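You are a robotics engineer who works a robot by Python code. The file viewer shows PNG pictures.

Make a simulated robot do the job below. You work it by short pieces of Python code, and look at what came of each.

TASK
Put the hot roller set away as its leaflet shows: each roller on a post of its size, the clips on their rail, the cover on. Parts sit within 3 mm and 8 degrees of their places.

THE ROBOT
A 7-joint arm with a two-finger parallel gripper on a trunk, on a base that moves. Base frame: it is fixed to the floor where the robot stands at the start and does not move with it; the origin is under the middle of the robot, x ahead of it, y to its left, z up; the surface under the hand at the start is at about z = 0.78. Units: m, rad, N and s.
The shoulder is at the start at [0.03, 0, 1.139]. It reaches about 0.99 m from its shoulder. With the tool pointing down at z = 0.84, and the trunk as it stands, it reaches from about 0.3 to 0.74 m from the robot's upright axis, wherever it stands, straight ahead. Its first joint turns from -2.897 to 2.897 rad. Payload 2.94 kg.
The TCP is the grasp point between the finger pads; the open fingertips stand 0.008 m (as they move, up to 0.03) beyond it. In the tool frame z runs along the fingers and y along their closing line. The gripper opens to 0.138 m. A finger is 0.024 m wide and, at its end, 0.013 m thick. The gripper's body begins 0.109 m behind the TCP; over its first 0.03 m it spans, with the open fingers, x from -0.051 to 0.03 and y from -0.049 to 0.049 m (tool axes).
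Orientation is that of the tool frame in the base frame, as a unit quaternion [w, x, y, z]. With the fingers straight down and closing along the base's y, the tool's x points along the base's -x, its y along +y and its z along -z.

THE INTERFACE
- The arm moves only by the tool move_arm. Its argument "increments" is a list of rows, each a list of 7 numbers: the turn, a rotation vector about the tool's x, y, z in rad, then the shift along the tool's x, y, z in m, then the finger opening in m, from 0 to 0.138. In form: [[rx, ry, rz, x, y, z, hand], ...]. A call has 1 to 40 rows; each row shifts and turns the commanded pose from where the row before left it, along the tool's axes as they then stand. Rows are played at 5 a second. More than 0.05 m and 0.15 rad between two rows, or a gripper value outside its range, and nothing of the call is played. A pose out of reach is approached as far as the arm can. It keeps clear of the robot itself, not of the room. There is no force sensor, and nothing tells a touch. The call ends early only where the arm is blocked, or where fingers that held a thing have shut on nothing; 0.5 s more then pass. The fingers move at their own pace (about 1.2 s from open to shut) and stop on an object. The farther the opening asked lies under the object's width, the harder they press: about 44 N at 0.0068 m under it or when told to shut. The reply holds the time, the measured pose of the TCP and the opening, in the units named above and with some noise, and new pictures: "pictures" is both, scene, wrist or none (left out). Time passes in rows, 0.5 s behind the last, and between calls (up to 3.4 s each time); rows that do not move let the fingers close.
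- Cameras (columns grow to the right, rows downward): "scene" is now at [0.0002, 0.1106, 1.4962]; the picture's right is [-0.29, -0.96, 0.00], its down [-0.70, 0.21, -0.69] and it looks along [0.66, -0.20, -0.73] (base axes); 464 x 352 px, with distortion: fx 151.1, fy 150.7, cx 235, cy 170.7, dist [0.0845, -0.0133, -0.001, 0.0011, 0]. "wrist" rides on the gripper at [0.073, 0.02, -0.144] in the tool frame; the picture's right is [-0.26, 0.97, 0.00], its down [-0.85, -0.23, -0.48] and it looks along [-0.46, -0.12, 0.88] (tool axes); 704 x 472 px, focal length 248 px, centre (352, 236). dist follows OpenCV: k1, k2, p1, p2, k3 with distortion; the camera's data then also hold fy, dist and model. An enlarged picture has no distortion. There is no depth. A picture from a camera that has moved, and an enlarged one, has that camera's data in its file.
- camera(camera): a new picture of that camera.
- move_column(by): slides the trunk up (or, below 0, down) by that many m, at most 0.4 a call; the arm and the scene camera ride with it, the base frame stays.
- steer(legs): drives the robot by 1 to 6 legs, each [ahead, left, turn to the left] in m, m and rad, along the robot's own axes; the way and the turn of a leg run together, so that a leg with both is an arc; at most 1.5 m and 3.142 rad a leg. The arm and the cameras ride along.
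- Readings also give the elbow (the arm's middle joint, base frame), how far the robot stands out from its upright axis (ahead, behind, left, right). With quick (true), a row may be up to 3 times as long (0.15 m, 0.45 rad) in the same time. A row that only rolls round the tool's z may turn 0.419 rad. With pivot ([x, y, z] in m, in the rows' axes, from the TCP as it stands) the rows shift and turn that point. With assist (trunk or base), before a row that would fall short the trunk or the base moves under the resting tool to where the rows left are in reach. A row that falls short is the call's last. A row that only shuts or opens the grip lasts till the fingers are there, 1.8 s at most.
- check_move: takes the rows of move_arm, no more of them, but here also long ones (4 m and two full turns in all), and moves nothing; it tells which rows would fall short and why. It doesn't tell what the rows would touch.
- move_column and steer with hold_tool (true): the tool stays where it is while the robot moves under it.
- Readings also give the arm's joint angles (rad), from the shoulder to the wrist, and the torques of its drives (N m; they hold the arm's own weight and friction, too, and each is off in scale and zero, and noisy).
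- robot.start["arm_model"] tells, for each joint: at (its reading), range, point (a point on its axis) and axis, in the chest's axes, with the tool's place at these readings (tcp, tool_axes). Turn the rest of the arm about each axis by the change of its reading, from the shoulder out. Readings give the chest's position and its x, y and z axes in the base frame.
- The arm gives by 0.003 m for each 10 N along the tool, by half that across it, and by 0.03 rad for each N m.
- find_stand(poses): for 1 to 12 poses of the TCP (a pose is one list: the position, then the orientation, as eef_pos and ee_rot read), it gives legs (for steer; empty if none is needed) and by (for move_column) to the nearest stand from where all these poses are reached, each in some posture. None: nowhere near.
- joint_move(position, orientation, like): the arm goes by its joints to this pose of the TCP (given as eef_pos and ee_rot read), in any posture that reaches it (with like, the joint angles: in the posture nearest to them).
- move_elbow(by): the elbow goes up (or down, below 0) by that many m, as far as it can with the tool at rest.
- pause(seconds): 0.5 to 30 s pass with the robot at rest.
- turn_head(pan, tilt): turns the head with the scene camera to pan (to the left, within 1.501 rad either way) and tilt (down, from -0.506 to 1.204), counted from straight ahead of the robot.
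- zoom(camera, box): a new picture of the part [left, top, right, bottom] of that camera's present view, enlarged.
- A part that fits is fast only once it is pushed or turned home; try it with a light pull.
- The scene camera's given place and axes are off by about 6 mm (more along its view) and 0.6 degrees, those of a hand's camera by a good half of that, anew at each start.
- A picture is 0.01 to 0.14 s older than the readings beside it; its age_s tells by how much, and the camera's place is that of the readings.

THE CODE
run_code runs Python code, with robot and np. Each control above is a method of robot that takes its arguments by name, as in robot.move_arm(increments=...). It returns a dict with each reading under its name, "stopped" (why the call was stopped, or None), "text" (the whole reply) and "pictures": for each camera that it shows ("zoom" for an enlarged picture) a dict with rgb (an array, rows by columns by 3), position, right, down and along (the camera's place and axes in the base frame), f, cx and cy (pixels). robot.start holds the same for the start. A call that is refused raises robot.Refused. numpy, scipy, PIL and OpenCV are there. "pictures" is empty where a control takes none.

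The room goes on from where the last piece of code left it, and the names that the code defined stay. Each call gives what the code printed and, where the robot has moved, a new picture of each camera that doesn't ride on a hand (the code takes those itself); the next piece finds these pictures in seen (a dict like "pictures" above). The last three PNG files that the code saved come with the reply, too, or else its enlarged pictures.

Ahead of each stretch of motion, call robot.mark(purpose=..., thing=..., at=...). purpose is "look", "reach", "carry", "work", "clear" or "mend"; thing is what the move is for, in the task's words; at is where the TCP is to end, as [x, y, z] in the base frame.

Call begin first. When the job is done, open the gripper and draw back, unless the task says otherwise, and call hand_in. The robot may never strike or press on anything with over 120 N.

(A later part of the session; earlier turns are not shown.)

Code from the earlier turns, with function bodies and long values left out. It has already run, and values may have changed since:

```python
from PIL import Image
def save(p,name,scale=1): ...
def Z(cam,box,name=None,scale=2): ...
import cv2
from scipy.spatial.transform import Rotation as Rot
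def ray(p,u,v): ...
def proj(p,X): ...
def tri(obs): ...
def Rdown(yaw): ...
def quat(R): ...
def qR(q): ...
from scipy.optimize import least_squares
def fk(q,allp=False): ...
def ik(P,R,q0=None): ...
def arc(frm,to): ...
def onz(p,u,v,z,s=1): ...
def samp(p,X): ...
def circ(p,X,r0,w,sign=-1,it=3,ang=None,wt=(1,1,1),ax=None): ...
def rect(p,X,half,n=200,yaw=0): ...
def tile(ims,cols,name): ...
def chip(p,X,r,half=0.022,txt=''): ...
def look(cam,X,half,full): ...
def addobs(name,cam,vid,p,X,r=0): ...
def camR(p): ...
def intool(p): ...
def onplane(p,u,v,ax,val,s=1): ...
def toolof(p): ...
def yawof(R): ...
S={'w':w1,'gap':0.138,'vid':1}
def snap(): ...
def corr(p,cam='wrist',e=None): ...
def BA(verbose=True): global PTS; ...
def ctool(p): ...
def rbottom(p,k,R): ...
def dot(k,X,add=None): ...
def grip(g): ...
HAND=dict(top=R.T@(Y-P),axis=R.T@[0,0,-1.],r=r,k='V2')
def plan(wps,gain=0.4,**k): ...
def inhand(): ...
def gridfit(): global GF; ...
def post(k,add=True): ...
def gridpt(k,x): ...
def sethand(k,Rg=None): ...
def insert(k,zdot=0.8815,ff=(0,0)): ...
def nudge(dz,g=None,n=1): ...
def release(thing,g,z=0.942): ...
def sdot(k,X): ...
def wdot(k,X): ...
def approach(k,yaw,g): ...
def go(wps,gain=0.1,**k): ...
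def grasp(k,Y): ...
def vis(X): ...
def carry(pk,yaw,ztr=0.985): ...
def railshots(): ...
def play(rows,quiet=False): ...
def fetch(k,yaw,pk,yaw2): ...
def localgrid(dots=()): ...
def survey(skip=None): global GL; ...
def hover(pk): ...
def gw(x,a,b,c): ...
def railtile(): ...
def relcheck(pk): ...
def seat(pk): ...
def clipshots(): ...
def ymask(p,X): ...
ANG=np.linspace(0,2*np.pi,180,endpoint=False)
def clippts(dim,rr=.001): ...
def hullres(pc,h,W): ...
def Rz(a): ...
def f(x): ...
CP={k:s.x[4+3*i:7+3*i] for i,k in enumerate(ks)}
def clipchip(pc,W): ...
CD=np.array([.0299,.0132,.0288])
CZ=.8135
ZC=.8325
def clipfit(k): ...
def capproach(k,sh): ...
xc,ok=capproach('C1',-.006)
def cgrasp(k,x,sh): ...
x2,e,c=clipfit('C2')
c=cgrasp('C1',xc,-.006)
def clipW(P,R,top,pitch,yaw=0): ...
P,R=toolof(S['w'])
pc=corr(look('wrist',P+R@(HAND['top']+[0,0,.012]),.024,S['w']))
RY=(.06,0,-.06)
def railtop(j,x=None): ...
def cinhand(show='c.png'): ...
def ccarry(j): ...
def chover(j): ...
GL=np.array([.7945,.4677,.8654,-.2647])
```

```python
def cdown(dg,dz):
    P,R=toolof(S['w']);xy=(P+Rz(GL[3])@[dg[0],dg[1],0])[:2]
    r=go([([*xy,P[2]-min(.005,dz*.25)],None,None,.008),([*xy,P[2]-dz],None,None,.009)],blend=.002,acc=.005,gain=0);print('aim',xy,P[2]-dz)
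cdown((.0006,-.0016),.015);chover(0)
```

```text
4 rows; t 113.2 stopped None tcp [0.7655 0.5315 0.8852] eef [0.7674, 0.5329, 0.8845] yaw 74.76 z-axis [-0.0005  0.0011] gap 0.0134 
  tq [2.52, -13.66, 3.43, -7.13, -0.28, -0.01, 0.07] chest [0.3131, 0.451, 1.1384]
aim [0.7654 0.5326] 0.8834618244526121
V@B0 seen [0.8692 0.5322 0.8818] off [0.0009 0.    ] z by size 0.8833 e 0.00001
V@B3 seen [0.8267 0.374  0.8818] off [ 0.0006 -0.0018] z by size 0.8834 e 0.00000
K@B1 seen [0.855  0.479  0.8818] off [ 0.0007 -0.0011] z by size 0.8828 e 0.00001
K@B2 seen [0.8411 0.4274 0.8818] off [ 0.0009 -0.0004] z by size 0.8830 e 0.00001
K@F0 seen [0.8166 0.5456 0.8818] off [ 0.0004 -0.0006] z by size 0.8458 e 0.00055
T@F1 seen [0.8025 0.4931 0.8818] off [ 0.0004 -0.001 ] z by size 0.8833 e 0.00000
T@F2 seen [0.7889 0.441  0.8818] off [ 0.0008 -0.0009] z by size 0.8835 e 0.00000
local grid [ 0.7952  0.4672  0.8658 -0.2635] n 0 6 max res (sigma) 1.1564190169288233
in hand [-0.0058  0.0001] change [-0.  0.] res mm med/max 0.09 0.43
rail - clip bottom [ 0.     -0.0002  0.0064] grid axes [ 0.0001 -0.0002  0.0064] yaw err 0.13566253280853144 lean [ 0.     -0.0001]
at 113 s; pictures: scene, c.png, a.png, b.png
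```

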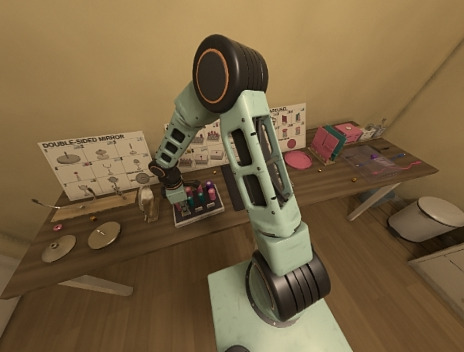

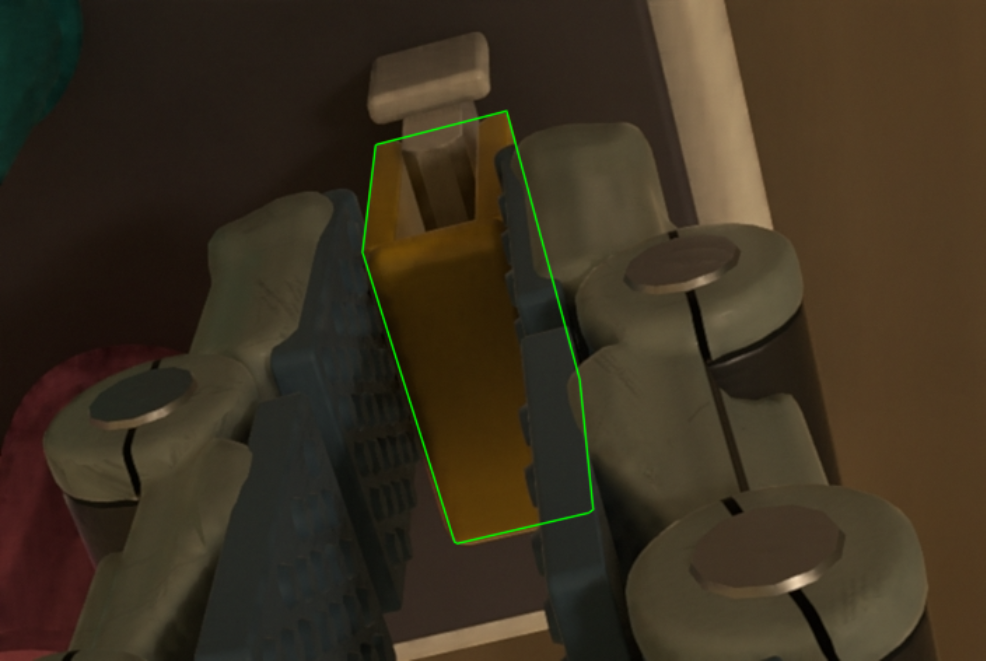

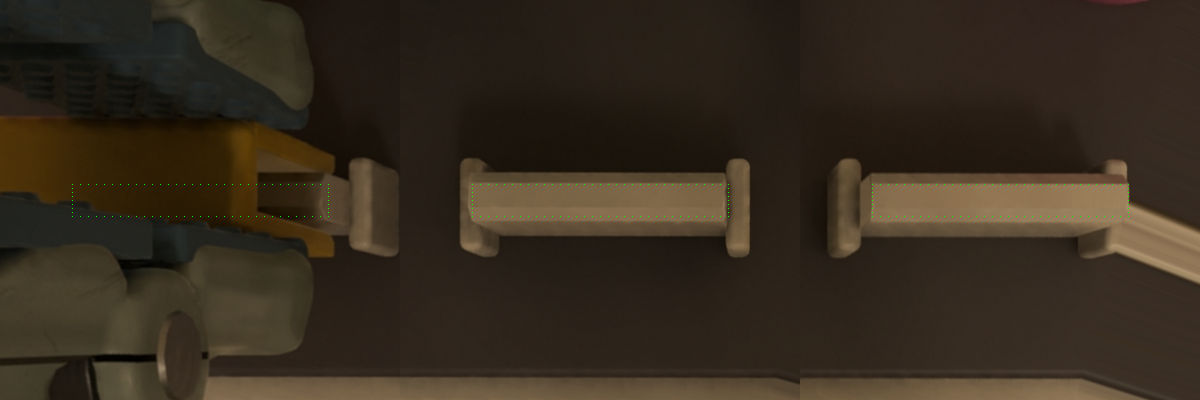

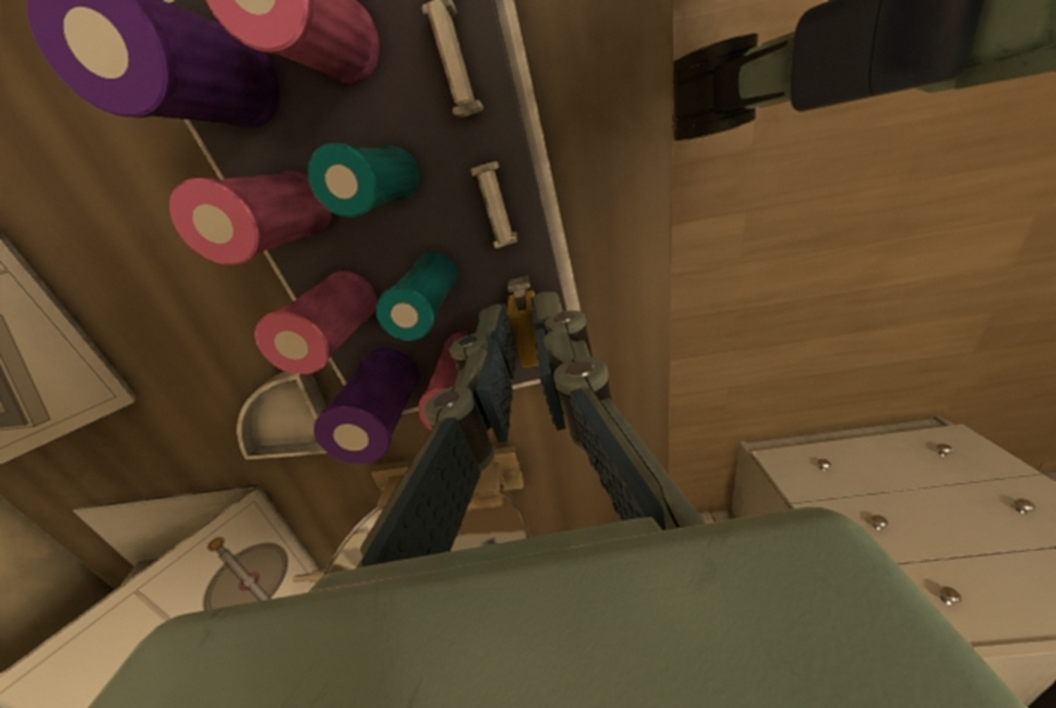

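```python
robot.mark(purpose='work',thing='clip',at=[0.7655,0.5317,0.867])
cdown((0,.0001),.020);chover(0);Z('scene',[162,188,206,228],'b.png');
```

```text
5 rows; t 114.5 stopped None tcp [0.7664 0.5331 0.8696] eef [0.7665, 0.5315, 0.8686] yaw 74.81 z-axis [0.001  0.0005] gap 0.0134 
  tq [1.7, -9.32, 1.93, -5.44, -0.4, -0.59, 0.14] chest [0.3123, 0.4509, 1.1395]
aim [0.7655 0.5316] 0.8652482872957997
V@B0 seen [0.8703 0.5342 0.8818] off [0.0019 0.0028] z by size 0.8829 e 0.00000
V@B3 seen [0.828  0.3758 0.8818] off [0.0018 0.0009] z by size 0.8835 e 0.00002
K@B1 seen [0.8562 0.4809 0.8818] off [0.0018 0.0017] z by size 0.8828 e 0.00000
K@B2 seen [0.8424 0.4294 0.8818] off [0.002  0.0023] z by size 0.8829 e 0.00000
K@F0 seen [0.8155 0.5477 0.8818] off [-0.0008  0.0023] z by size 0.8877 e 0.00036
T@F1 seen [0.8037 0.495  0.8818] off [0.0015 0.0018] z by size 0.8833 e 0.00000
T@F2 seen [0.7901 0.4429 0.8818] off [0.002  0.0018] z by size 0.8834 e 0.00000
local grid [ 0.7964  0.4691  0.8658 -0.2628] n 0 6 max res (sigma) 1.1170118067651504
in hand [-0.0089 -0.0001] change [-0.0031 -0.0002] res mm med/max 0.83 2.73
rail - clip bottom [-0.0008 -0.0028  0.022 ] grid axes [-0.0001 -0.0029  0.022 ] yaw err 0.1359825879257306 lean [-0. -0.]
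at 115 s; pictures: scene, c.png, a.png, b.png
```

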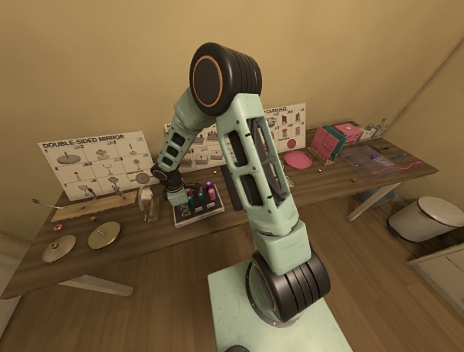

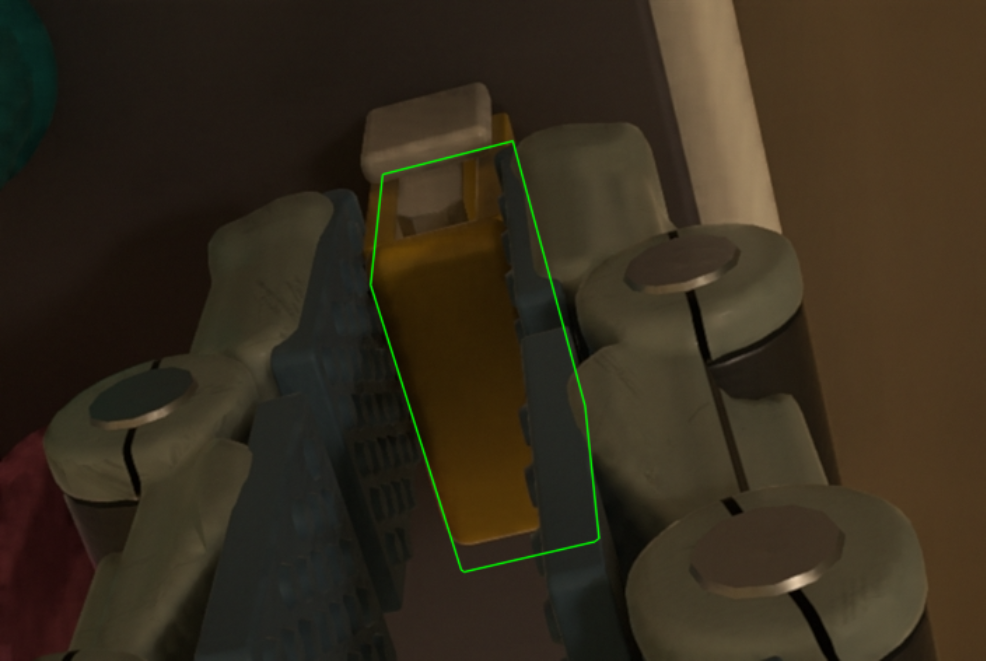

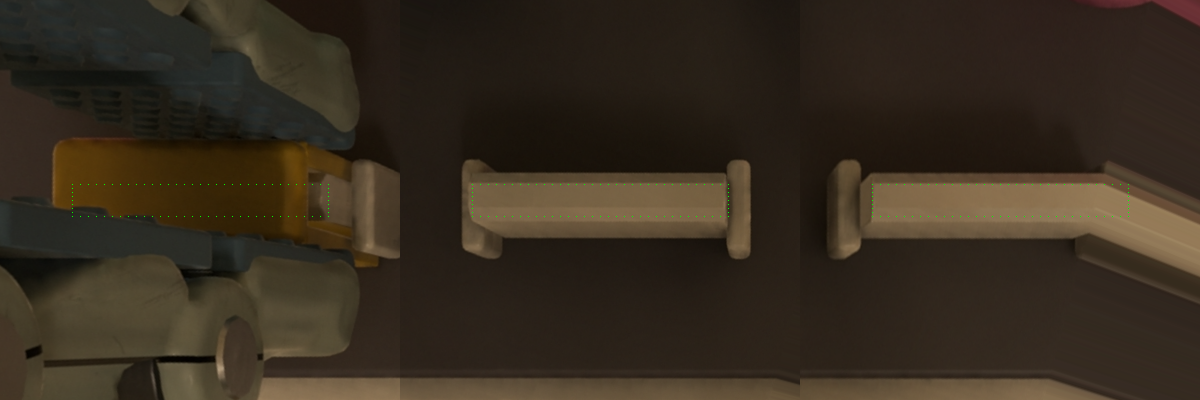

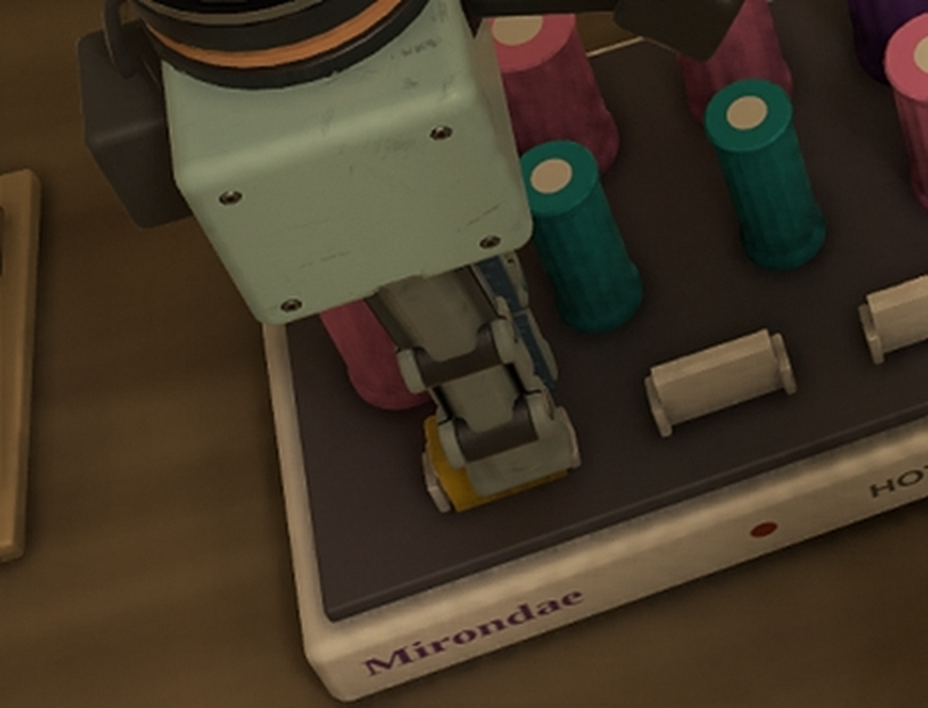

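```python
release('clip',.021,z=.938)
survey();p=look('wrist',railtop(0),.03,S['w']);save(p,'c.png',1.3);sc1=Z('scene',[166,180,226,228],'d.png')
xc,ok=capproach('C2',0);print(ok);Z('scene',[166,180,226,228],'c.png');
```

```text
6 rows; t 116.4 stopped None tcp [0.765  0.533  0.9324] eef [0.7663, 0.5339, 0.9323] yaw 74.75 z-axis [ 0.0009 -0.0037] gap 0.0204 
  tq [2.49, -12.63, 2.86, -7.71, -0.15, 0.05, 0.05] chest [0.3133, 0.4495, 1.1388]
V@B0 seen [0.8682 0.5323 0.8818] off [-0.0014 -0.001 ] z by size 0.8828 e 0.00001
V@B3 seen [0.8259 0.3751 0.8818] off [-0.0016 -0.0018] z by size 0.8823 e 0.00000
K@B1 seen [0.854  0.4793 0.8818] off [-0.0015 -0.0018] z by size 0.8822 e 0.00000
K@B2 seen [0.8402 0.4282 0.8818] off [-0.0013 -0.0009] z by size 0.8821 e 0.00000
K@F0 seen [0.8162 0.5468 0.8818] off [-0.0013 -0.0005] z by size 0.7909 e 0.00044
K@F3 seen [0.7738 0.3893 0.8818] off [-0.0015 -0.0016] z by size 0.8817 e 0.00000
T@F1 seen [0.8018 0.4933 0.8818] off [-0.0015 -0.0018] z by size 0.8827 e 0.00000
T@F2 seen [0.7883 0.4416 0.8818] off [-0.001  -0.0014] z by size 0.8828 e 0.00000
local grid [ 0.7948  0.4677  0.8653 -0.2632] n 0 7 max res (sigma) 1.4447061798047827
15 rows; t 119.9 stopped None tcp [0.7317 0.1551 0.8692] eef [0.7313, 0.1541, 0.87] yaw 123.54 z-axis [-0.001  -0.0028] gap 0.0308 
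  tq [2.47, -16.6, 4.46, -6.74, -0.34, -0.04, 0.12] chest [0.3134, 0.4495, 1.1386]
C2 [0.7328 0.156  0.8119] 124.00206437266714 off [0.0013 0.0002] res mm med/max 0.11 0.62
True
at 120 s; pictures: scene, a.png, b.png, c.png
```

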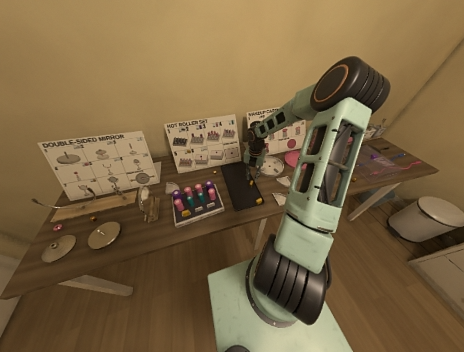

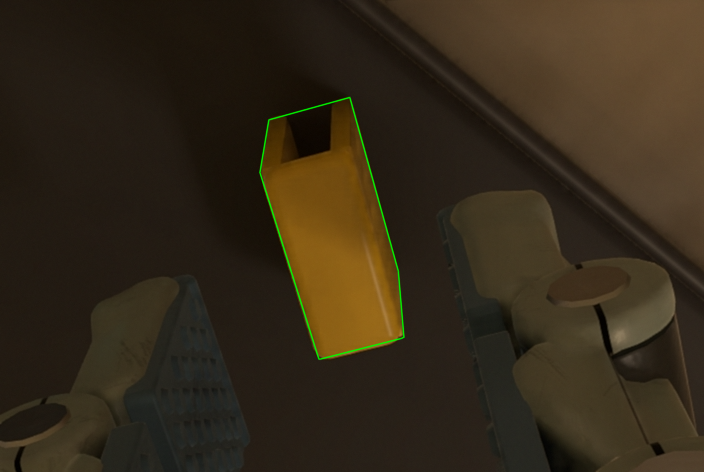

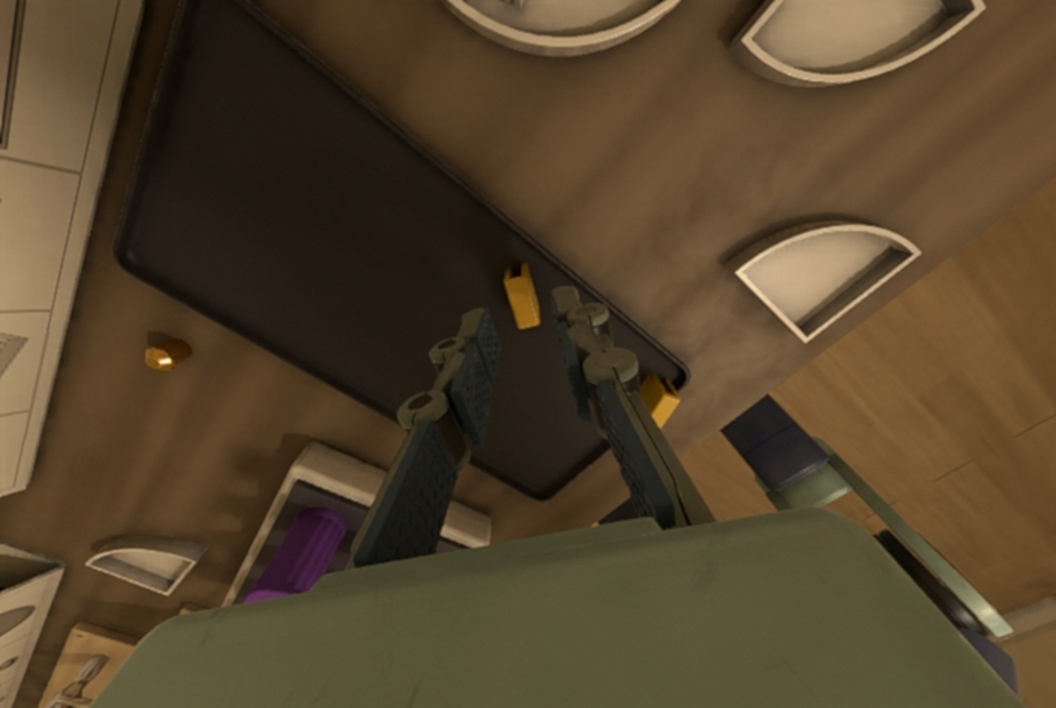

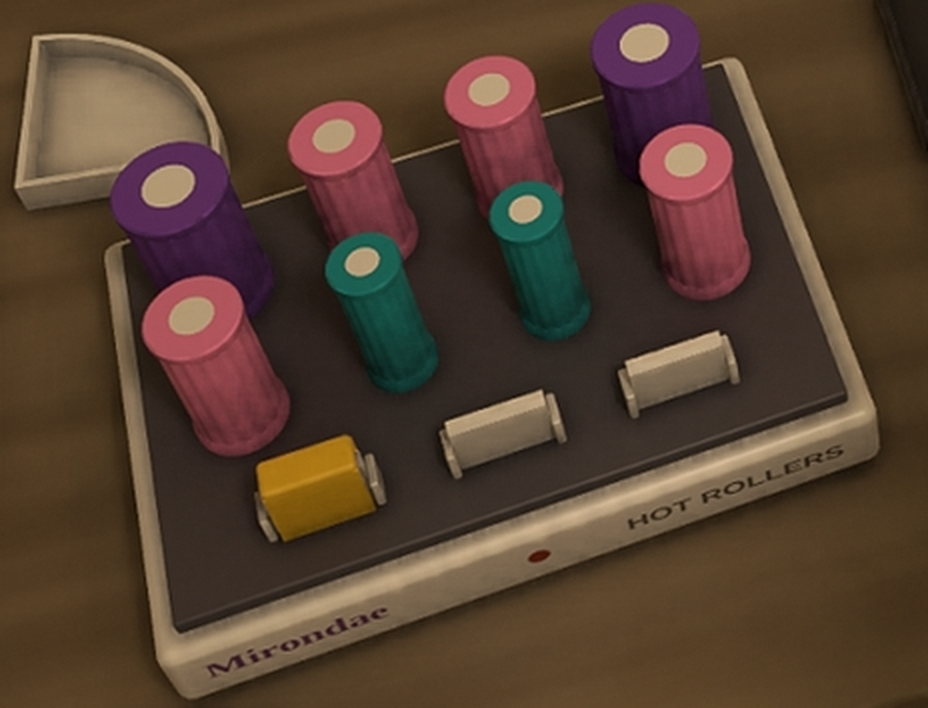

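```python
cov1=Z('scene',[345,132,440,190],'cov1.png')
c=cgrasp('C2',xc,0);cinhand();zg2=toolof(S['w'])[0][2];ccarry(1);chover(1)
```

```text
4 rows; t 121.1 stopped None tcp [0.7343 0.1563 0.8324] eef [0.7331, 0.1563, 0.8336] yaw 124.11 z-axis [-0.0006 -0.0032] gap 0.0308 
  tq [2.11, -17.08, 4.84, -6.55, -0.3, -0.08, 0.11] chest [0.3134, 0.4494, 1.1386]
C2 [0.7334 0.1565 0.8111] 124.00283940154726 off [0.0006 0.0004] res mm med/max 0.12 0.69
in tool before closing [-0.0007  0.0006  0.0213]
1 rows; t 122.3 stopped None tcp [0.7343 0.1564 0.8324] eef [0.7332, 0.1563, 0.8337] yaw 124.12 z-axis [-0.0004 -0.0034] gap 0.0131 
  tq [2.26, -16.58, 4.64, -6.53, -0.13, -0.05, 0.04] chest [0.3133, 0.4495, 1.1386]
in hand [-0.0006 -0.0004] change [ 0.0001 -0.0002] res mm med/max 0.05 0.48
18 rows; t 126.3 stopped None tcp [0.7474 0.4783 0.9006] eef [0.7485, 0.4781, 0.8998] yaw 75.27 z-axis [-0.0029 -0.0027] gap 0.0131 
  tq [2.17, -13.47, 3.33, -6.94, -0.18, -0.06, 0.02] chest [0.3134, 0.4495, 1.1385]
V@B0 seen [0.8687 0.5325 0.8818] off [0.0007 0.0007] z by size 0.8838 e 0.00018
V@B3 seen [0.8263 0.3748 0.8818] off [ 0.0004 -0.0006] z by size 0.8827 e 0.00000
K@B1 seen [0.8546 0.4794 0.8818] off [ 0.0006 -0.0003] z by size 0.8827 e 0.00000
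K@B2 seen [0.8407 0.428  0.8818] off [0.0007 0.0005] z by size 0.8826 e 0.00000
K@F0 seen [0.8168 0.5453 0.8818] off [ 0.0009 -0.0005] z by size 0.8951 e 0.00024
K@F3 seen [0.774  0.389  0.8818] off [ 0.0003 -0.0004] z by size 0.8824 e 0.00000
T@F1 seen [0.8035 0.491  0.8818] off [ 0.0017 -0.0027] z by size 0.8823 e 0.00042
T@F2 seen [0.7887 0.4416 0.8818] off [ 0.0009 -0.    ] z by size 0.8833 e 0.00000
local grid [ 0.7951  0.4674  0.8655 -0.2648] n 0 5 max res (sigma) 1.415177229404942
in hand [-0.0005 -0.0003] change [0.0001 0.0001] res mm med/max 0.06 0.32
rail - clip bottom [ 0.0035  0.0007 -0.008 ] grid axes [ 0.0032  0.0016 -0.008 ] yaw err -0.4458503027521657 lean [0.0001 0.    ]
at 126 s; pictures: scene, c.png, a.png, b.png
```

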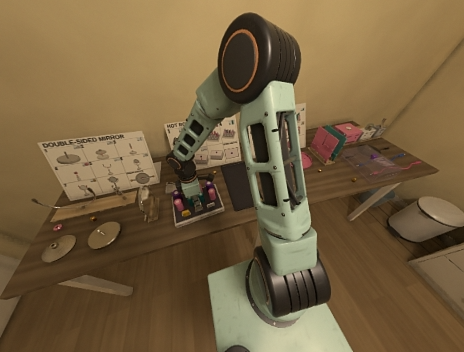

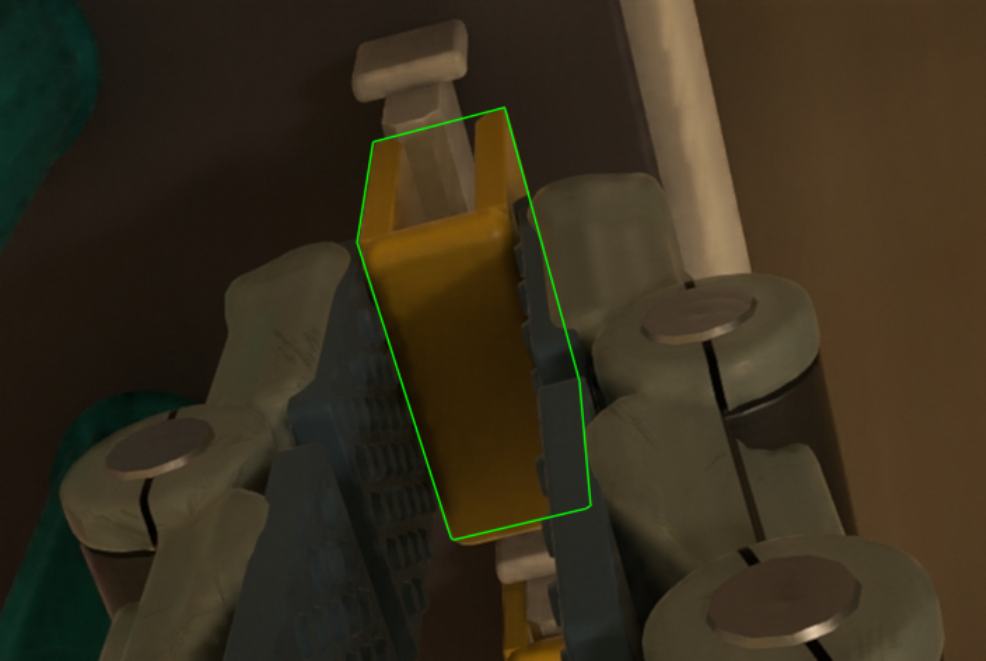

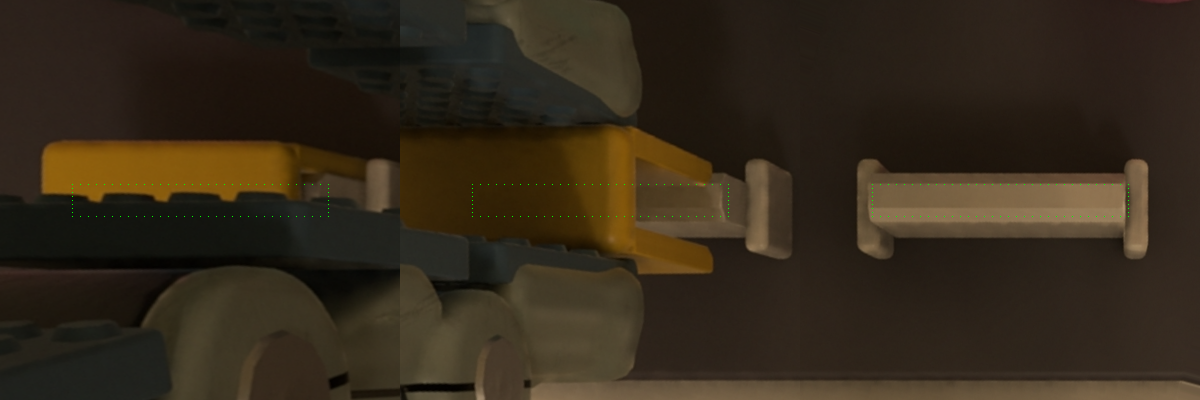

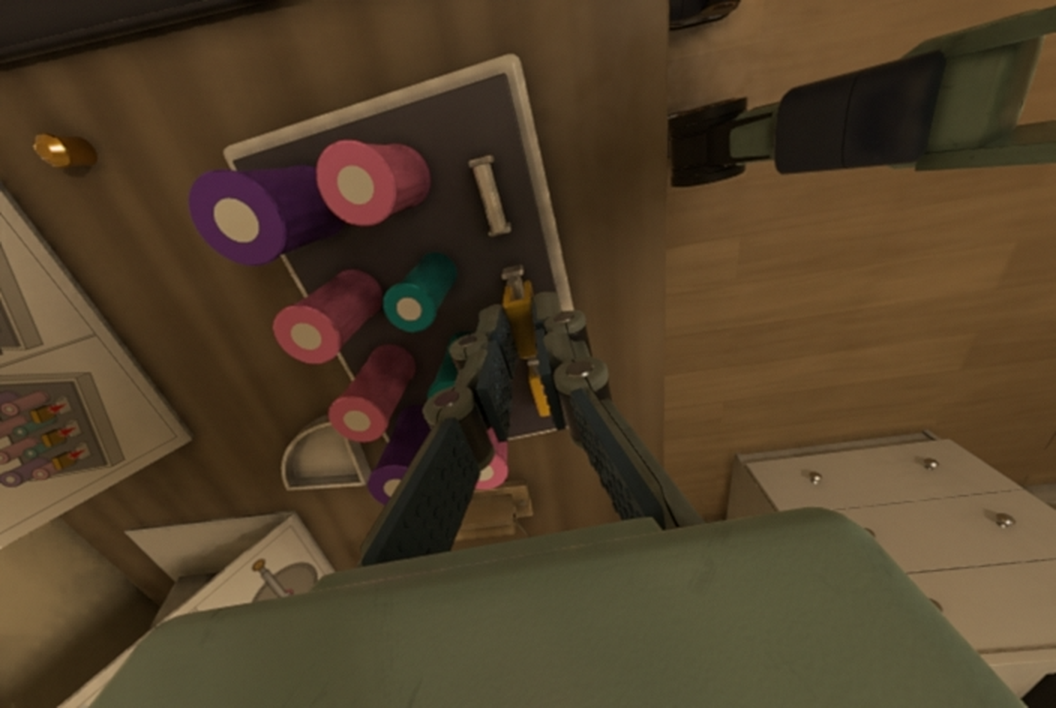

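View /workdir/runs/start0/cov1.png

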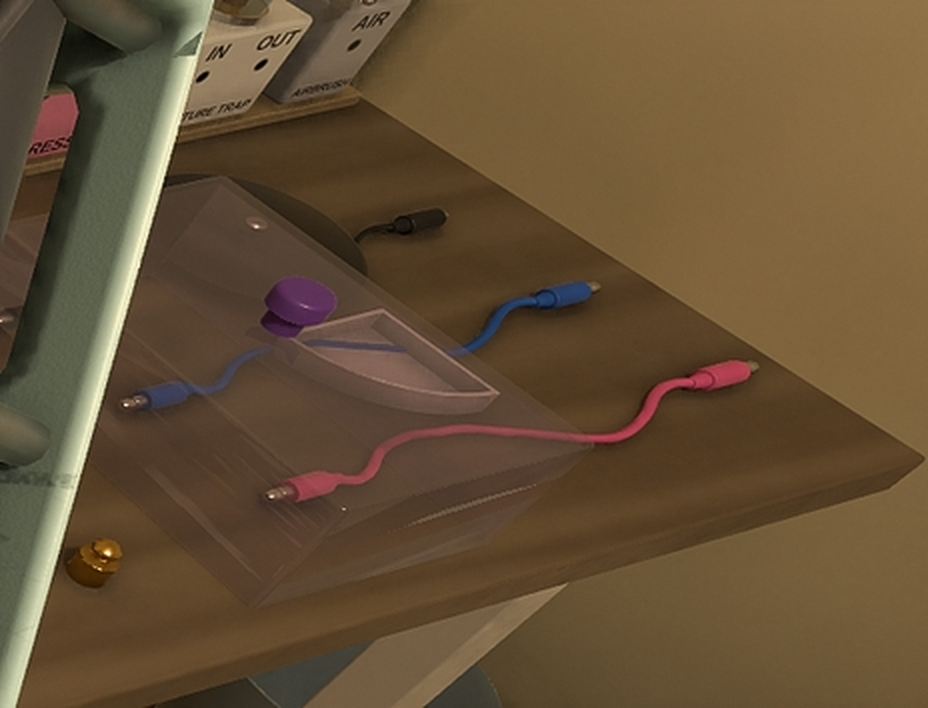

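```python
cov2=Z('scene',[345,132,425,190],'cov2.png')
def cdown(dg,dz,yaw=None):
    P,R=toolof(S['w']);xy=(P+Rz(GL[3])@[dg[0],dg[1],0])[:2]
    r=go([([*xy,P[2]-min(.005,dz*.25)],yaw,None,.008),([*xy,P[2]-dz],None,None,.009)],blend=.002,acc=.005,gain=0);print('aim',xy,P[2]-dz)
cdown((.0031,.0021),.015,GL[3]+np.pi/2);chover(1)
```

```text
4 rows; t 127.4 stopped None tcp [0.7519 0.4786 0.8866] eef [0.7521, 0.4791, 0.8854] yaw 74.82 z-axis [-0.0028 -0.0021] gap 0.0131 
  tq [1.62, -13.47, 3.17, -6.31, -0.21, -0.13, 0.09] chest [0.3134, 0.4495, 1.1385]
aim [0.7509 0.4795] 0.8856132236269153
V@B3 seen [0.8269 0.3738 0.8818] off [ 0.0009 -0.0013] z by size 0.8829 e 0.00000
K@B1 seen [0.8552 0.4787 0.8818] off [ 0.0009 -0.0007] z by size 0.8829 e 0.00001
K@B2 seen [0.8413 0.4272 0.8818] off [ 0.0012 -0.0001] z by size 0.8827 e 0.00000
K@F0 seen [0.8169 0.5453 0.8818] off [ 0.0006 -0.0003] z by size 0.8830 e 0.00002
K@F3 seen [0.7746 0.3881 0.8818] off [ 0.0007 -0.0012] z by size 0.8827 e 0.00000
T@F1 seen [0.8028 0.4933 0.8818] off [ 0.0006 -0.0002] z by size 0.8855 e 0.00038
T@F2 seen [0.7892 0.4407 0.8818] off [ 0.0011 -0.0007] z by size 0.8832 e 0.00000
local grid [ 0.7955  0.4666  0.8657 -0.2645] n 0 5 max res (sigma) 1.4163415378556357
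in hand [-0.0005 -0.0003] change [-0.  0.] res mm med/max 0.08 0.26
rail - clip bottom [-0.0006 -0.0005  0.0063] grid axes [-0.0005 -0.0007  0.0063] yaw err 0.024247251142804172 lean [ 0.0001 -0.    ]
at 127 s; pictures: scene, c.png, a.png, b.png
```

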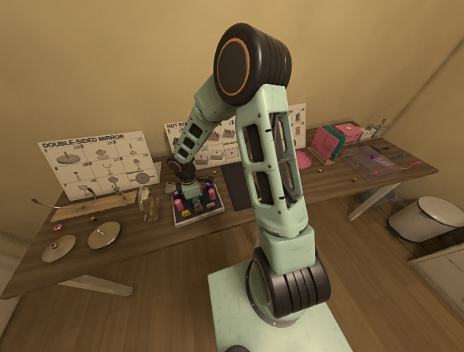

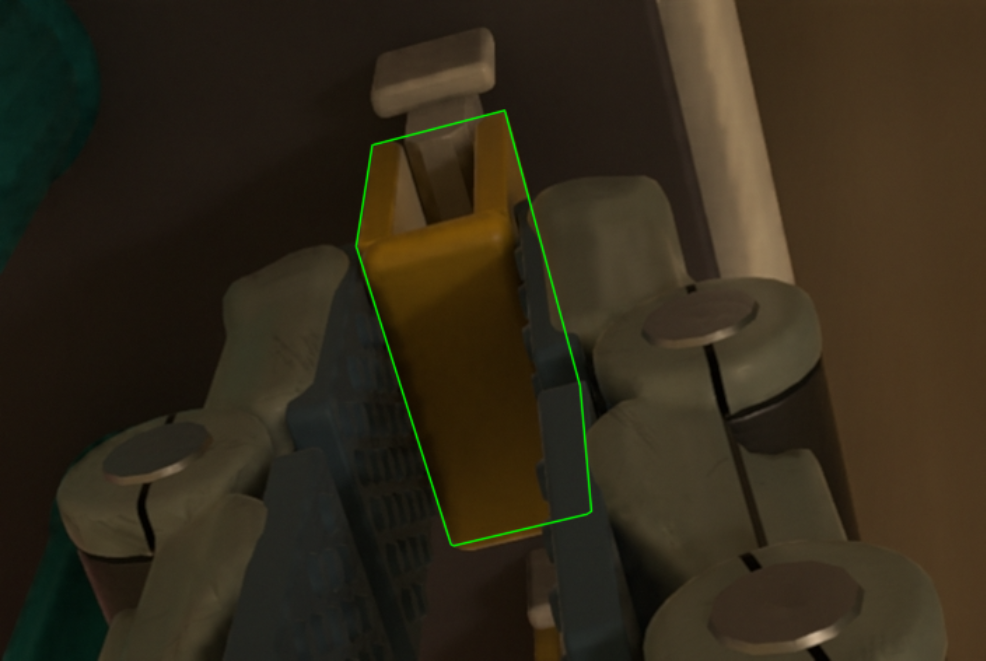

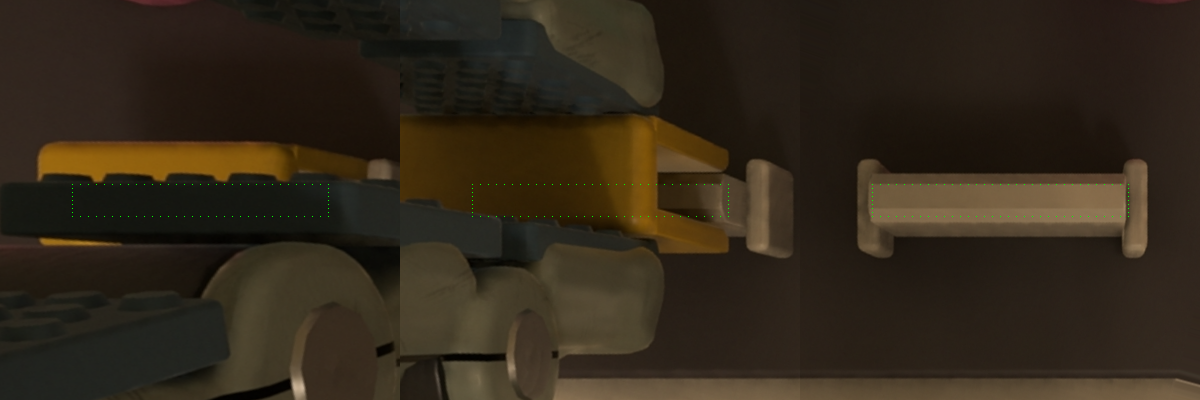

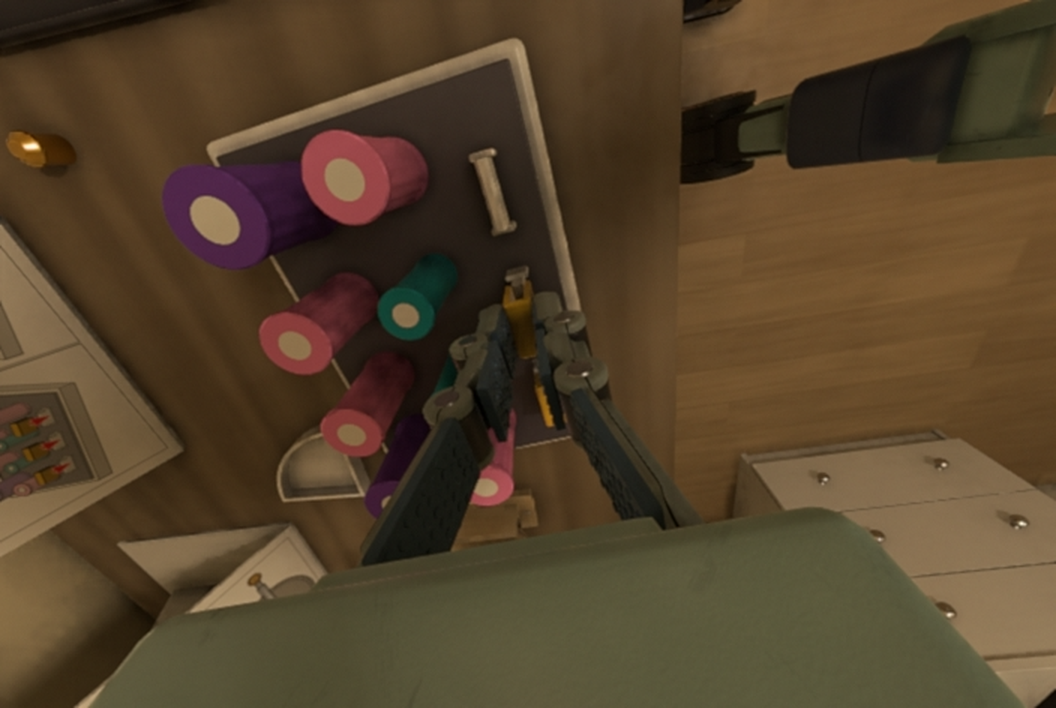

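```python
def cseated(j):
    survey();P,R=toolof(S['w']);X=P+R@(HAND['top']+[0,0,.012]);pc=corr(look('wrist',X,.026,S['w']));W,Rc=clipW(P,R,HAND['top'],HAND['pitch'])
    Image.fromarray(cv2.resize(clipchip(pc,W),None,fx=1.4,fy=1.4)).save('a.png');bot=P+R@HAND['top']+Rc@[0,0,-CD[2]];print('rail - bottom',Rz(GL[3]).T@(railtop(j)-bot));Z('scene',[166,180,226,228],'c.png')
robot.mark(purpose='work',thing='clip',at=[0.7515,0.4785,0.869])
cdown((-.0005,-.0002),.019);cseated(1)
```

```text
4 rows; t 128.4 stopped None tcp [0.7504 0.4808 0.8682] eef [0.7514, 0.4807, 0.8686] yaw 74.81 z-axis [-0.0018 -0.0028] gap 0.0131 
  tq [1.83, -11.71, 2.08, -5.96, -0.35, -0.25, 0.13] chest [0.3129, 0.4495, 1.1386]
aim [0.7514 0.4785] 0.8675551189395884
V@B3 seen [0.8249 0.3762 0.8818] off [-0.0016  0.0019] z by size 0.8820 e 0.00000
K@B1 seen [0.8529 0.4803 0.8818] off [-0.0018  0.0018] z by size 0.8818 e 0.00000
K@B2 seen [0.8392 0.4292 0.8818] off [-0.0014  0.0028] z by size 0.8817 e 0.00000
K@F3 seen [0.7729 0.3904 0.8818] off [-0.0015  0.002 ] z by size 0.8817 e 0.00000
T@F1 seen [0.8029 0.4926 0.8818] off [ 0.0003 -0.0001] z by size 0.8039 e 0.00048
T@F2 seen [0.7874 0.4427 0.8818] off [-0.0011  0.0021] z by size 0.8822 e 0.00000
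local grid [ 0.794   0.4687  0.8651 -0.2646] n 0 5 max res (sigma) 1.2998099471550313
rail - bottom [-0.0005 -0.0007  0.0241]
at 128 s; pictures: scene, a.png, c.png
```

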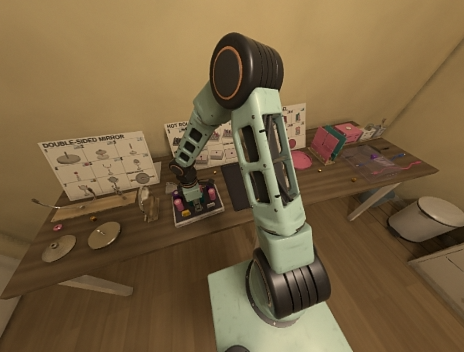

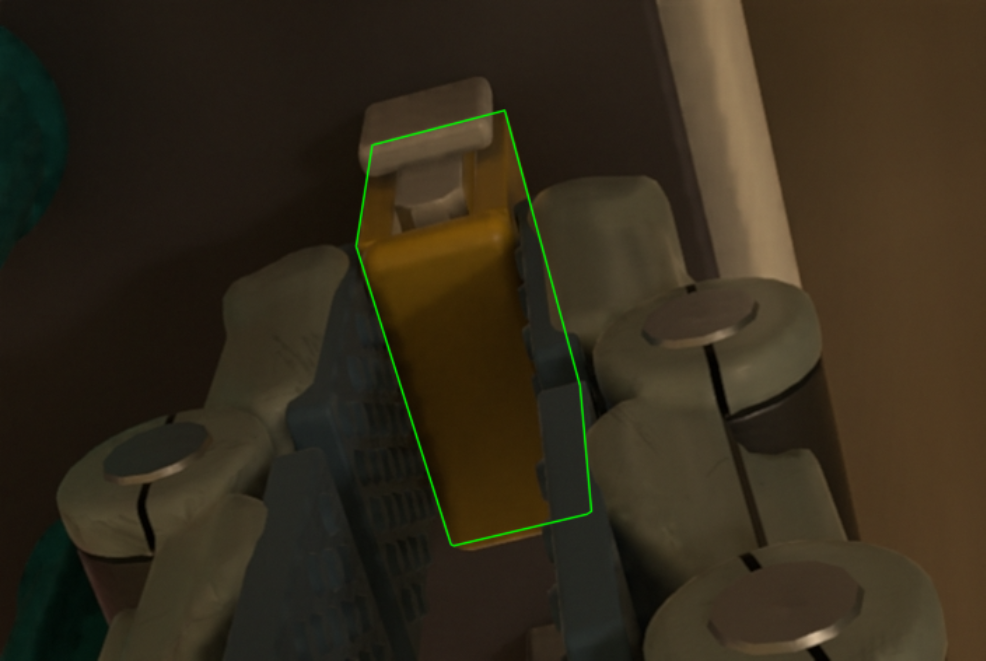

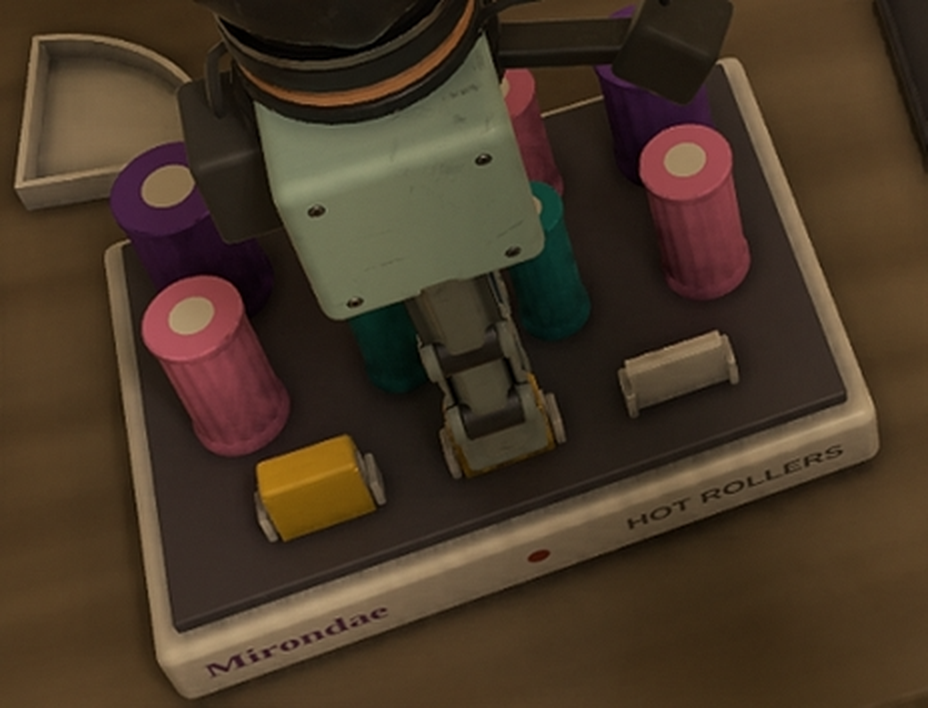

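```python
release('clip',.021,z=.935)
CZ=.8128
xc,ok=capproach('C3',.006);print(ok);Z('scene',[166,180,226,228],'d.png')
if ok:
    c=cgrasp('C3',xc,.006);cinhand();zg3=toolof(S['w'])[0][2];GL=np.array([.7947,.4677,.8654,-.2645]);ccarry(2);chover(2)
```

```text
6 rows; t 130.6 stopped None tcp [0.7504 0.4814 0.9336] eef [0.7515, 0.4799, 0.9349] yaw 74.94 z-axis [-0.0008 -0.0036] gap 0.0204 
  tq [2.02, -11.54, 3.12, -7.91, -0.13, 0.04, 0.06] chest [0.3134, 0.4495, 1.1385]
14 rows; t 133.8 stopped None tcp [0.6184 0.2065 0.8684] eef [0.6189, 0.2066, 0.8681] yaw 86.37 z-axis [-0.001  -0.0018] gap 0.0316 
  tq [2.23, -11.73, 2.65, -6.23, -0.24, 0.04, 0.08] chest [0.3133, 0.4496, 1.1383]
C3 [0.6195 0.2016 0.8122] 87.11603628858308 off [0.0005 0.0012] res mm med/max 0.10 0.55
True
4 rows; t 135.0 stopped None tcp [0.6216 0.2082 0.8329] eef [0.6203, 0.2059, 0.8319] yaw 87.00 z-axis [-0.0001 -0.0017] gap 0.0316 
  tq [1.67, -13.4, 2.41, -5.17, -0.21, -0.08, 0.12] chest [0.3134, 0.4495, 1.1383]
C3 [0.6215 0.2023 0.8124] 86.6711921448409 off [0.002  0.0007] res mm med/max 0.09 0.71
in tool before closing [ 0.0058 -0.0002  0.0205]
1 rows; t 136.2 stopped None tcp [0.6216 0.2081 0.8328] eef [0.6203, 0.2059, 0.8319] yaw 87.01 z-axis [-0.0001 -0.0021] gap 0.0129 
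  tq [2.13, -13.23, 2.34, -5.36, -0.19, 0.01, 0.1] chest [0.3133, 0.4495, 1.1383]
in hand [ 0.0057 -0.0001] change [-0.0001  0.0001] res mm med/max 0.12 0.56
16 rows; t 139.7 stopped None tcp [0.735  0.4271 0.8998] eef [0.7357, 0.4254, 0.9003] yaw 74.76 z-axis [0.0016 0.0021] gap 0.0129 
  tq [2.63, -12.9, 3.43, -6.65, -0.24, -0.08, 0.11] chest [0.3133, 0.4495, 1.1384]
V@B3 seen [0.8255 0.3754 0.8818] off [-0.0001 -0.    ] z by size 0.8822 e 0.00001
K@B1 seen [0.8535 0.4805 0.8818] off [-0.0004  0.0009] z by size 0.8999 e 0.00028
K@B2 seen [0.84   0.4285 0.8818] off [0.0002 0.0009] z by size 0.8823 e 0.00000
K@F3 seen [0.7734 0.3896 0.8818] off [-0.0001  0.0001] z by size 0.8818 e 0.00000
T@F1 seen [0.8018 0.4938 0.8818] off [0.0001 0.    ] z by size 0.8848 e 0.00004
T@F2 seen [0.7881 0.442  0.8818] off [0.0005 0.0004] z by size 0.9335 e 0.00057
local grid [ 0.7942  0.4678  0.8657 -0.2642] n 0 3 max res (sigma) 0.900235112156842
in hand [ 0.0058 -0.0002] change [ 0.0002 -0.0001] res mm med/max 0.13 0.60
rail - clip bottom [ 0.0008  0.0003 -0.0078] grid axes [ 0.0007  0.0005 -0.0078] yaw err 0.09795180048598036 lean [-0.0001 -0.0001]
at 140 s; pictures: scene, c.png, a.png, b.png
```

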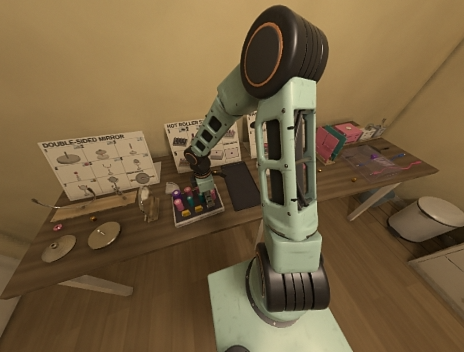

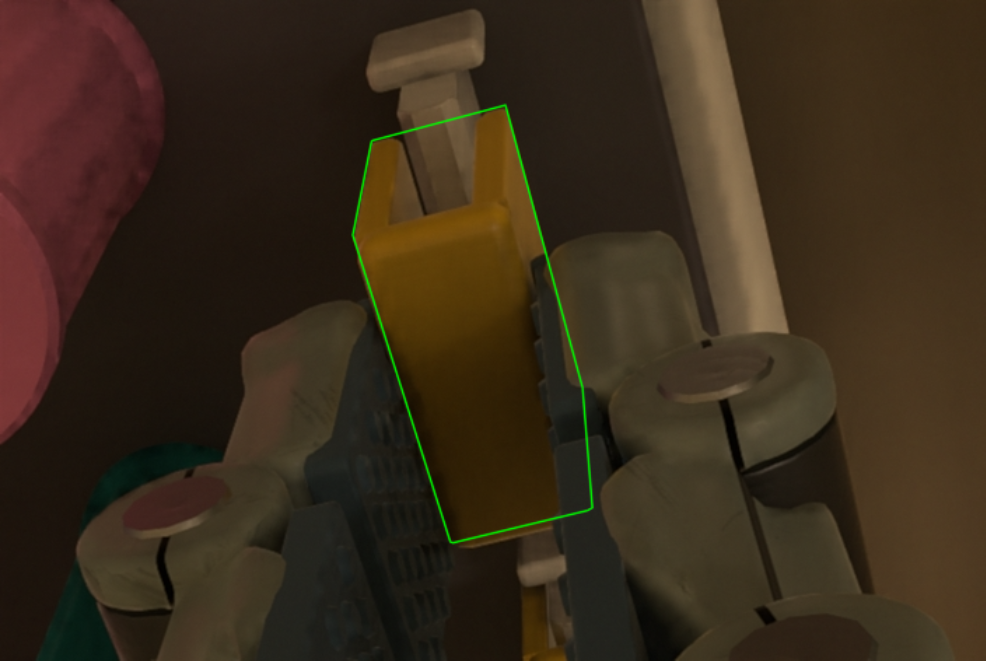

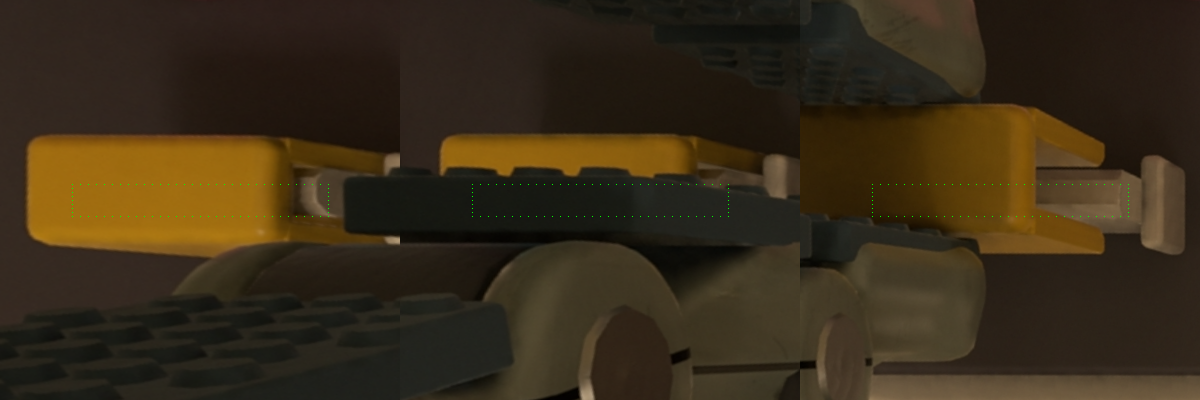

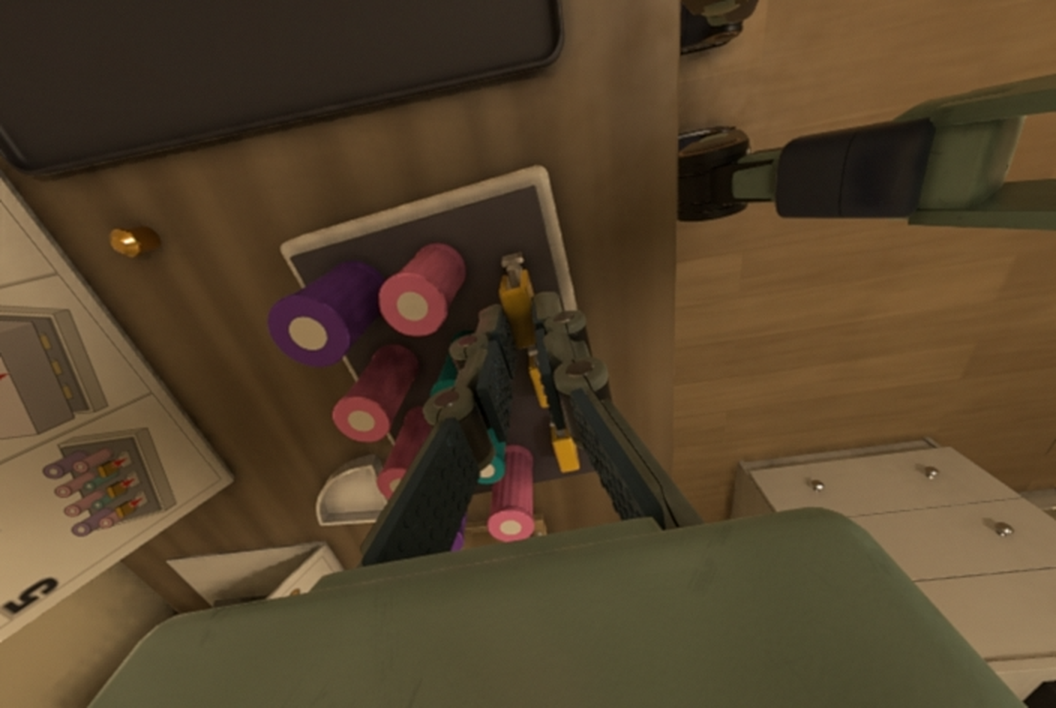

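```python
cdown((.0010,.0014),.034);cseated(2);print(zg3)
```

```text
6 rows; t 141.1 stopped None tcp [0.7371 0.4277 0.868 ] eef [0.7363, 0.4271, 0.8679] yaw 74.84 z-axis [ 0.0031 -0.0007] gap 0.0129 
  tq [1.94, -10.39, 2.21, -5.86, -0.33, -0.25, 0.08] chest [0.3129, 0.4496, 1.1385]
aim [0.7364 0.4282] 0.8657972714385265
V@B3 seen [0.8264 0.3751 0.8818] off [ 0.0013 -0.0004] z by size 0.8823 e 0.00000
K@B2 seen [0.8408 0.4283 0.8818] off [0.0016 0.0006] z by size 0.8824 e 0.00000
K@F3 seen [0.7742 0.3894 0.8818] off [ 0.0012 -0.0003] z by size 0.8819 e 0.00000
T@F2 seen [0.7875 0.4431 0.8818] off [0.0004 0.0014] z by size 0.9195 e 0.00045
local grid [ 0.7948  0.4676  0.8658 -0.2641] n 0 3 max res (sigma) 0.8250998374426978
rail - bottom [-0.0005 -0.0007  0.0241]
0.8328459197311815
at 141 s; pictures: scene, a.png, c.png
```

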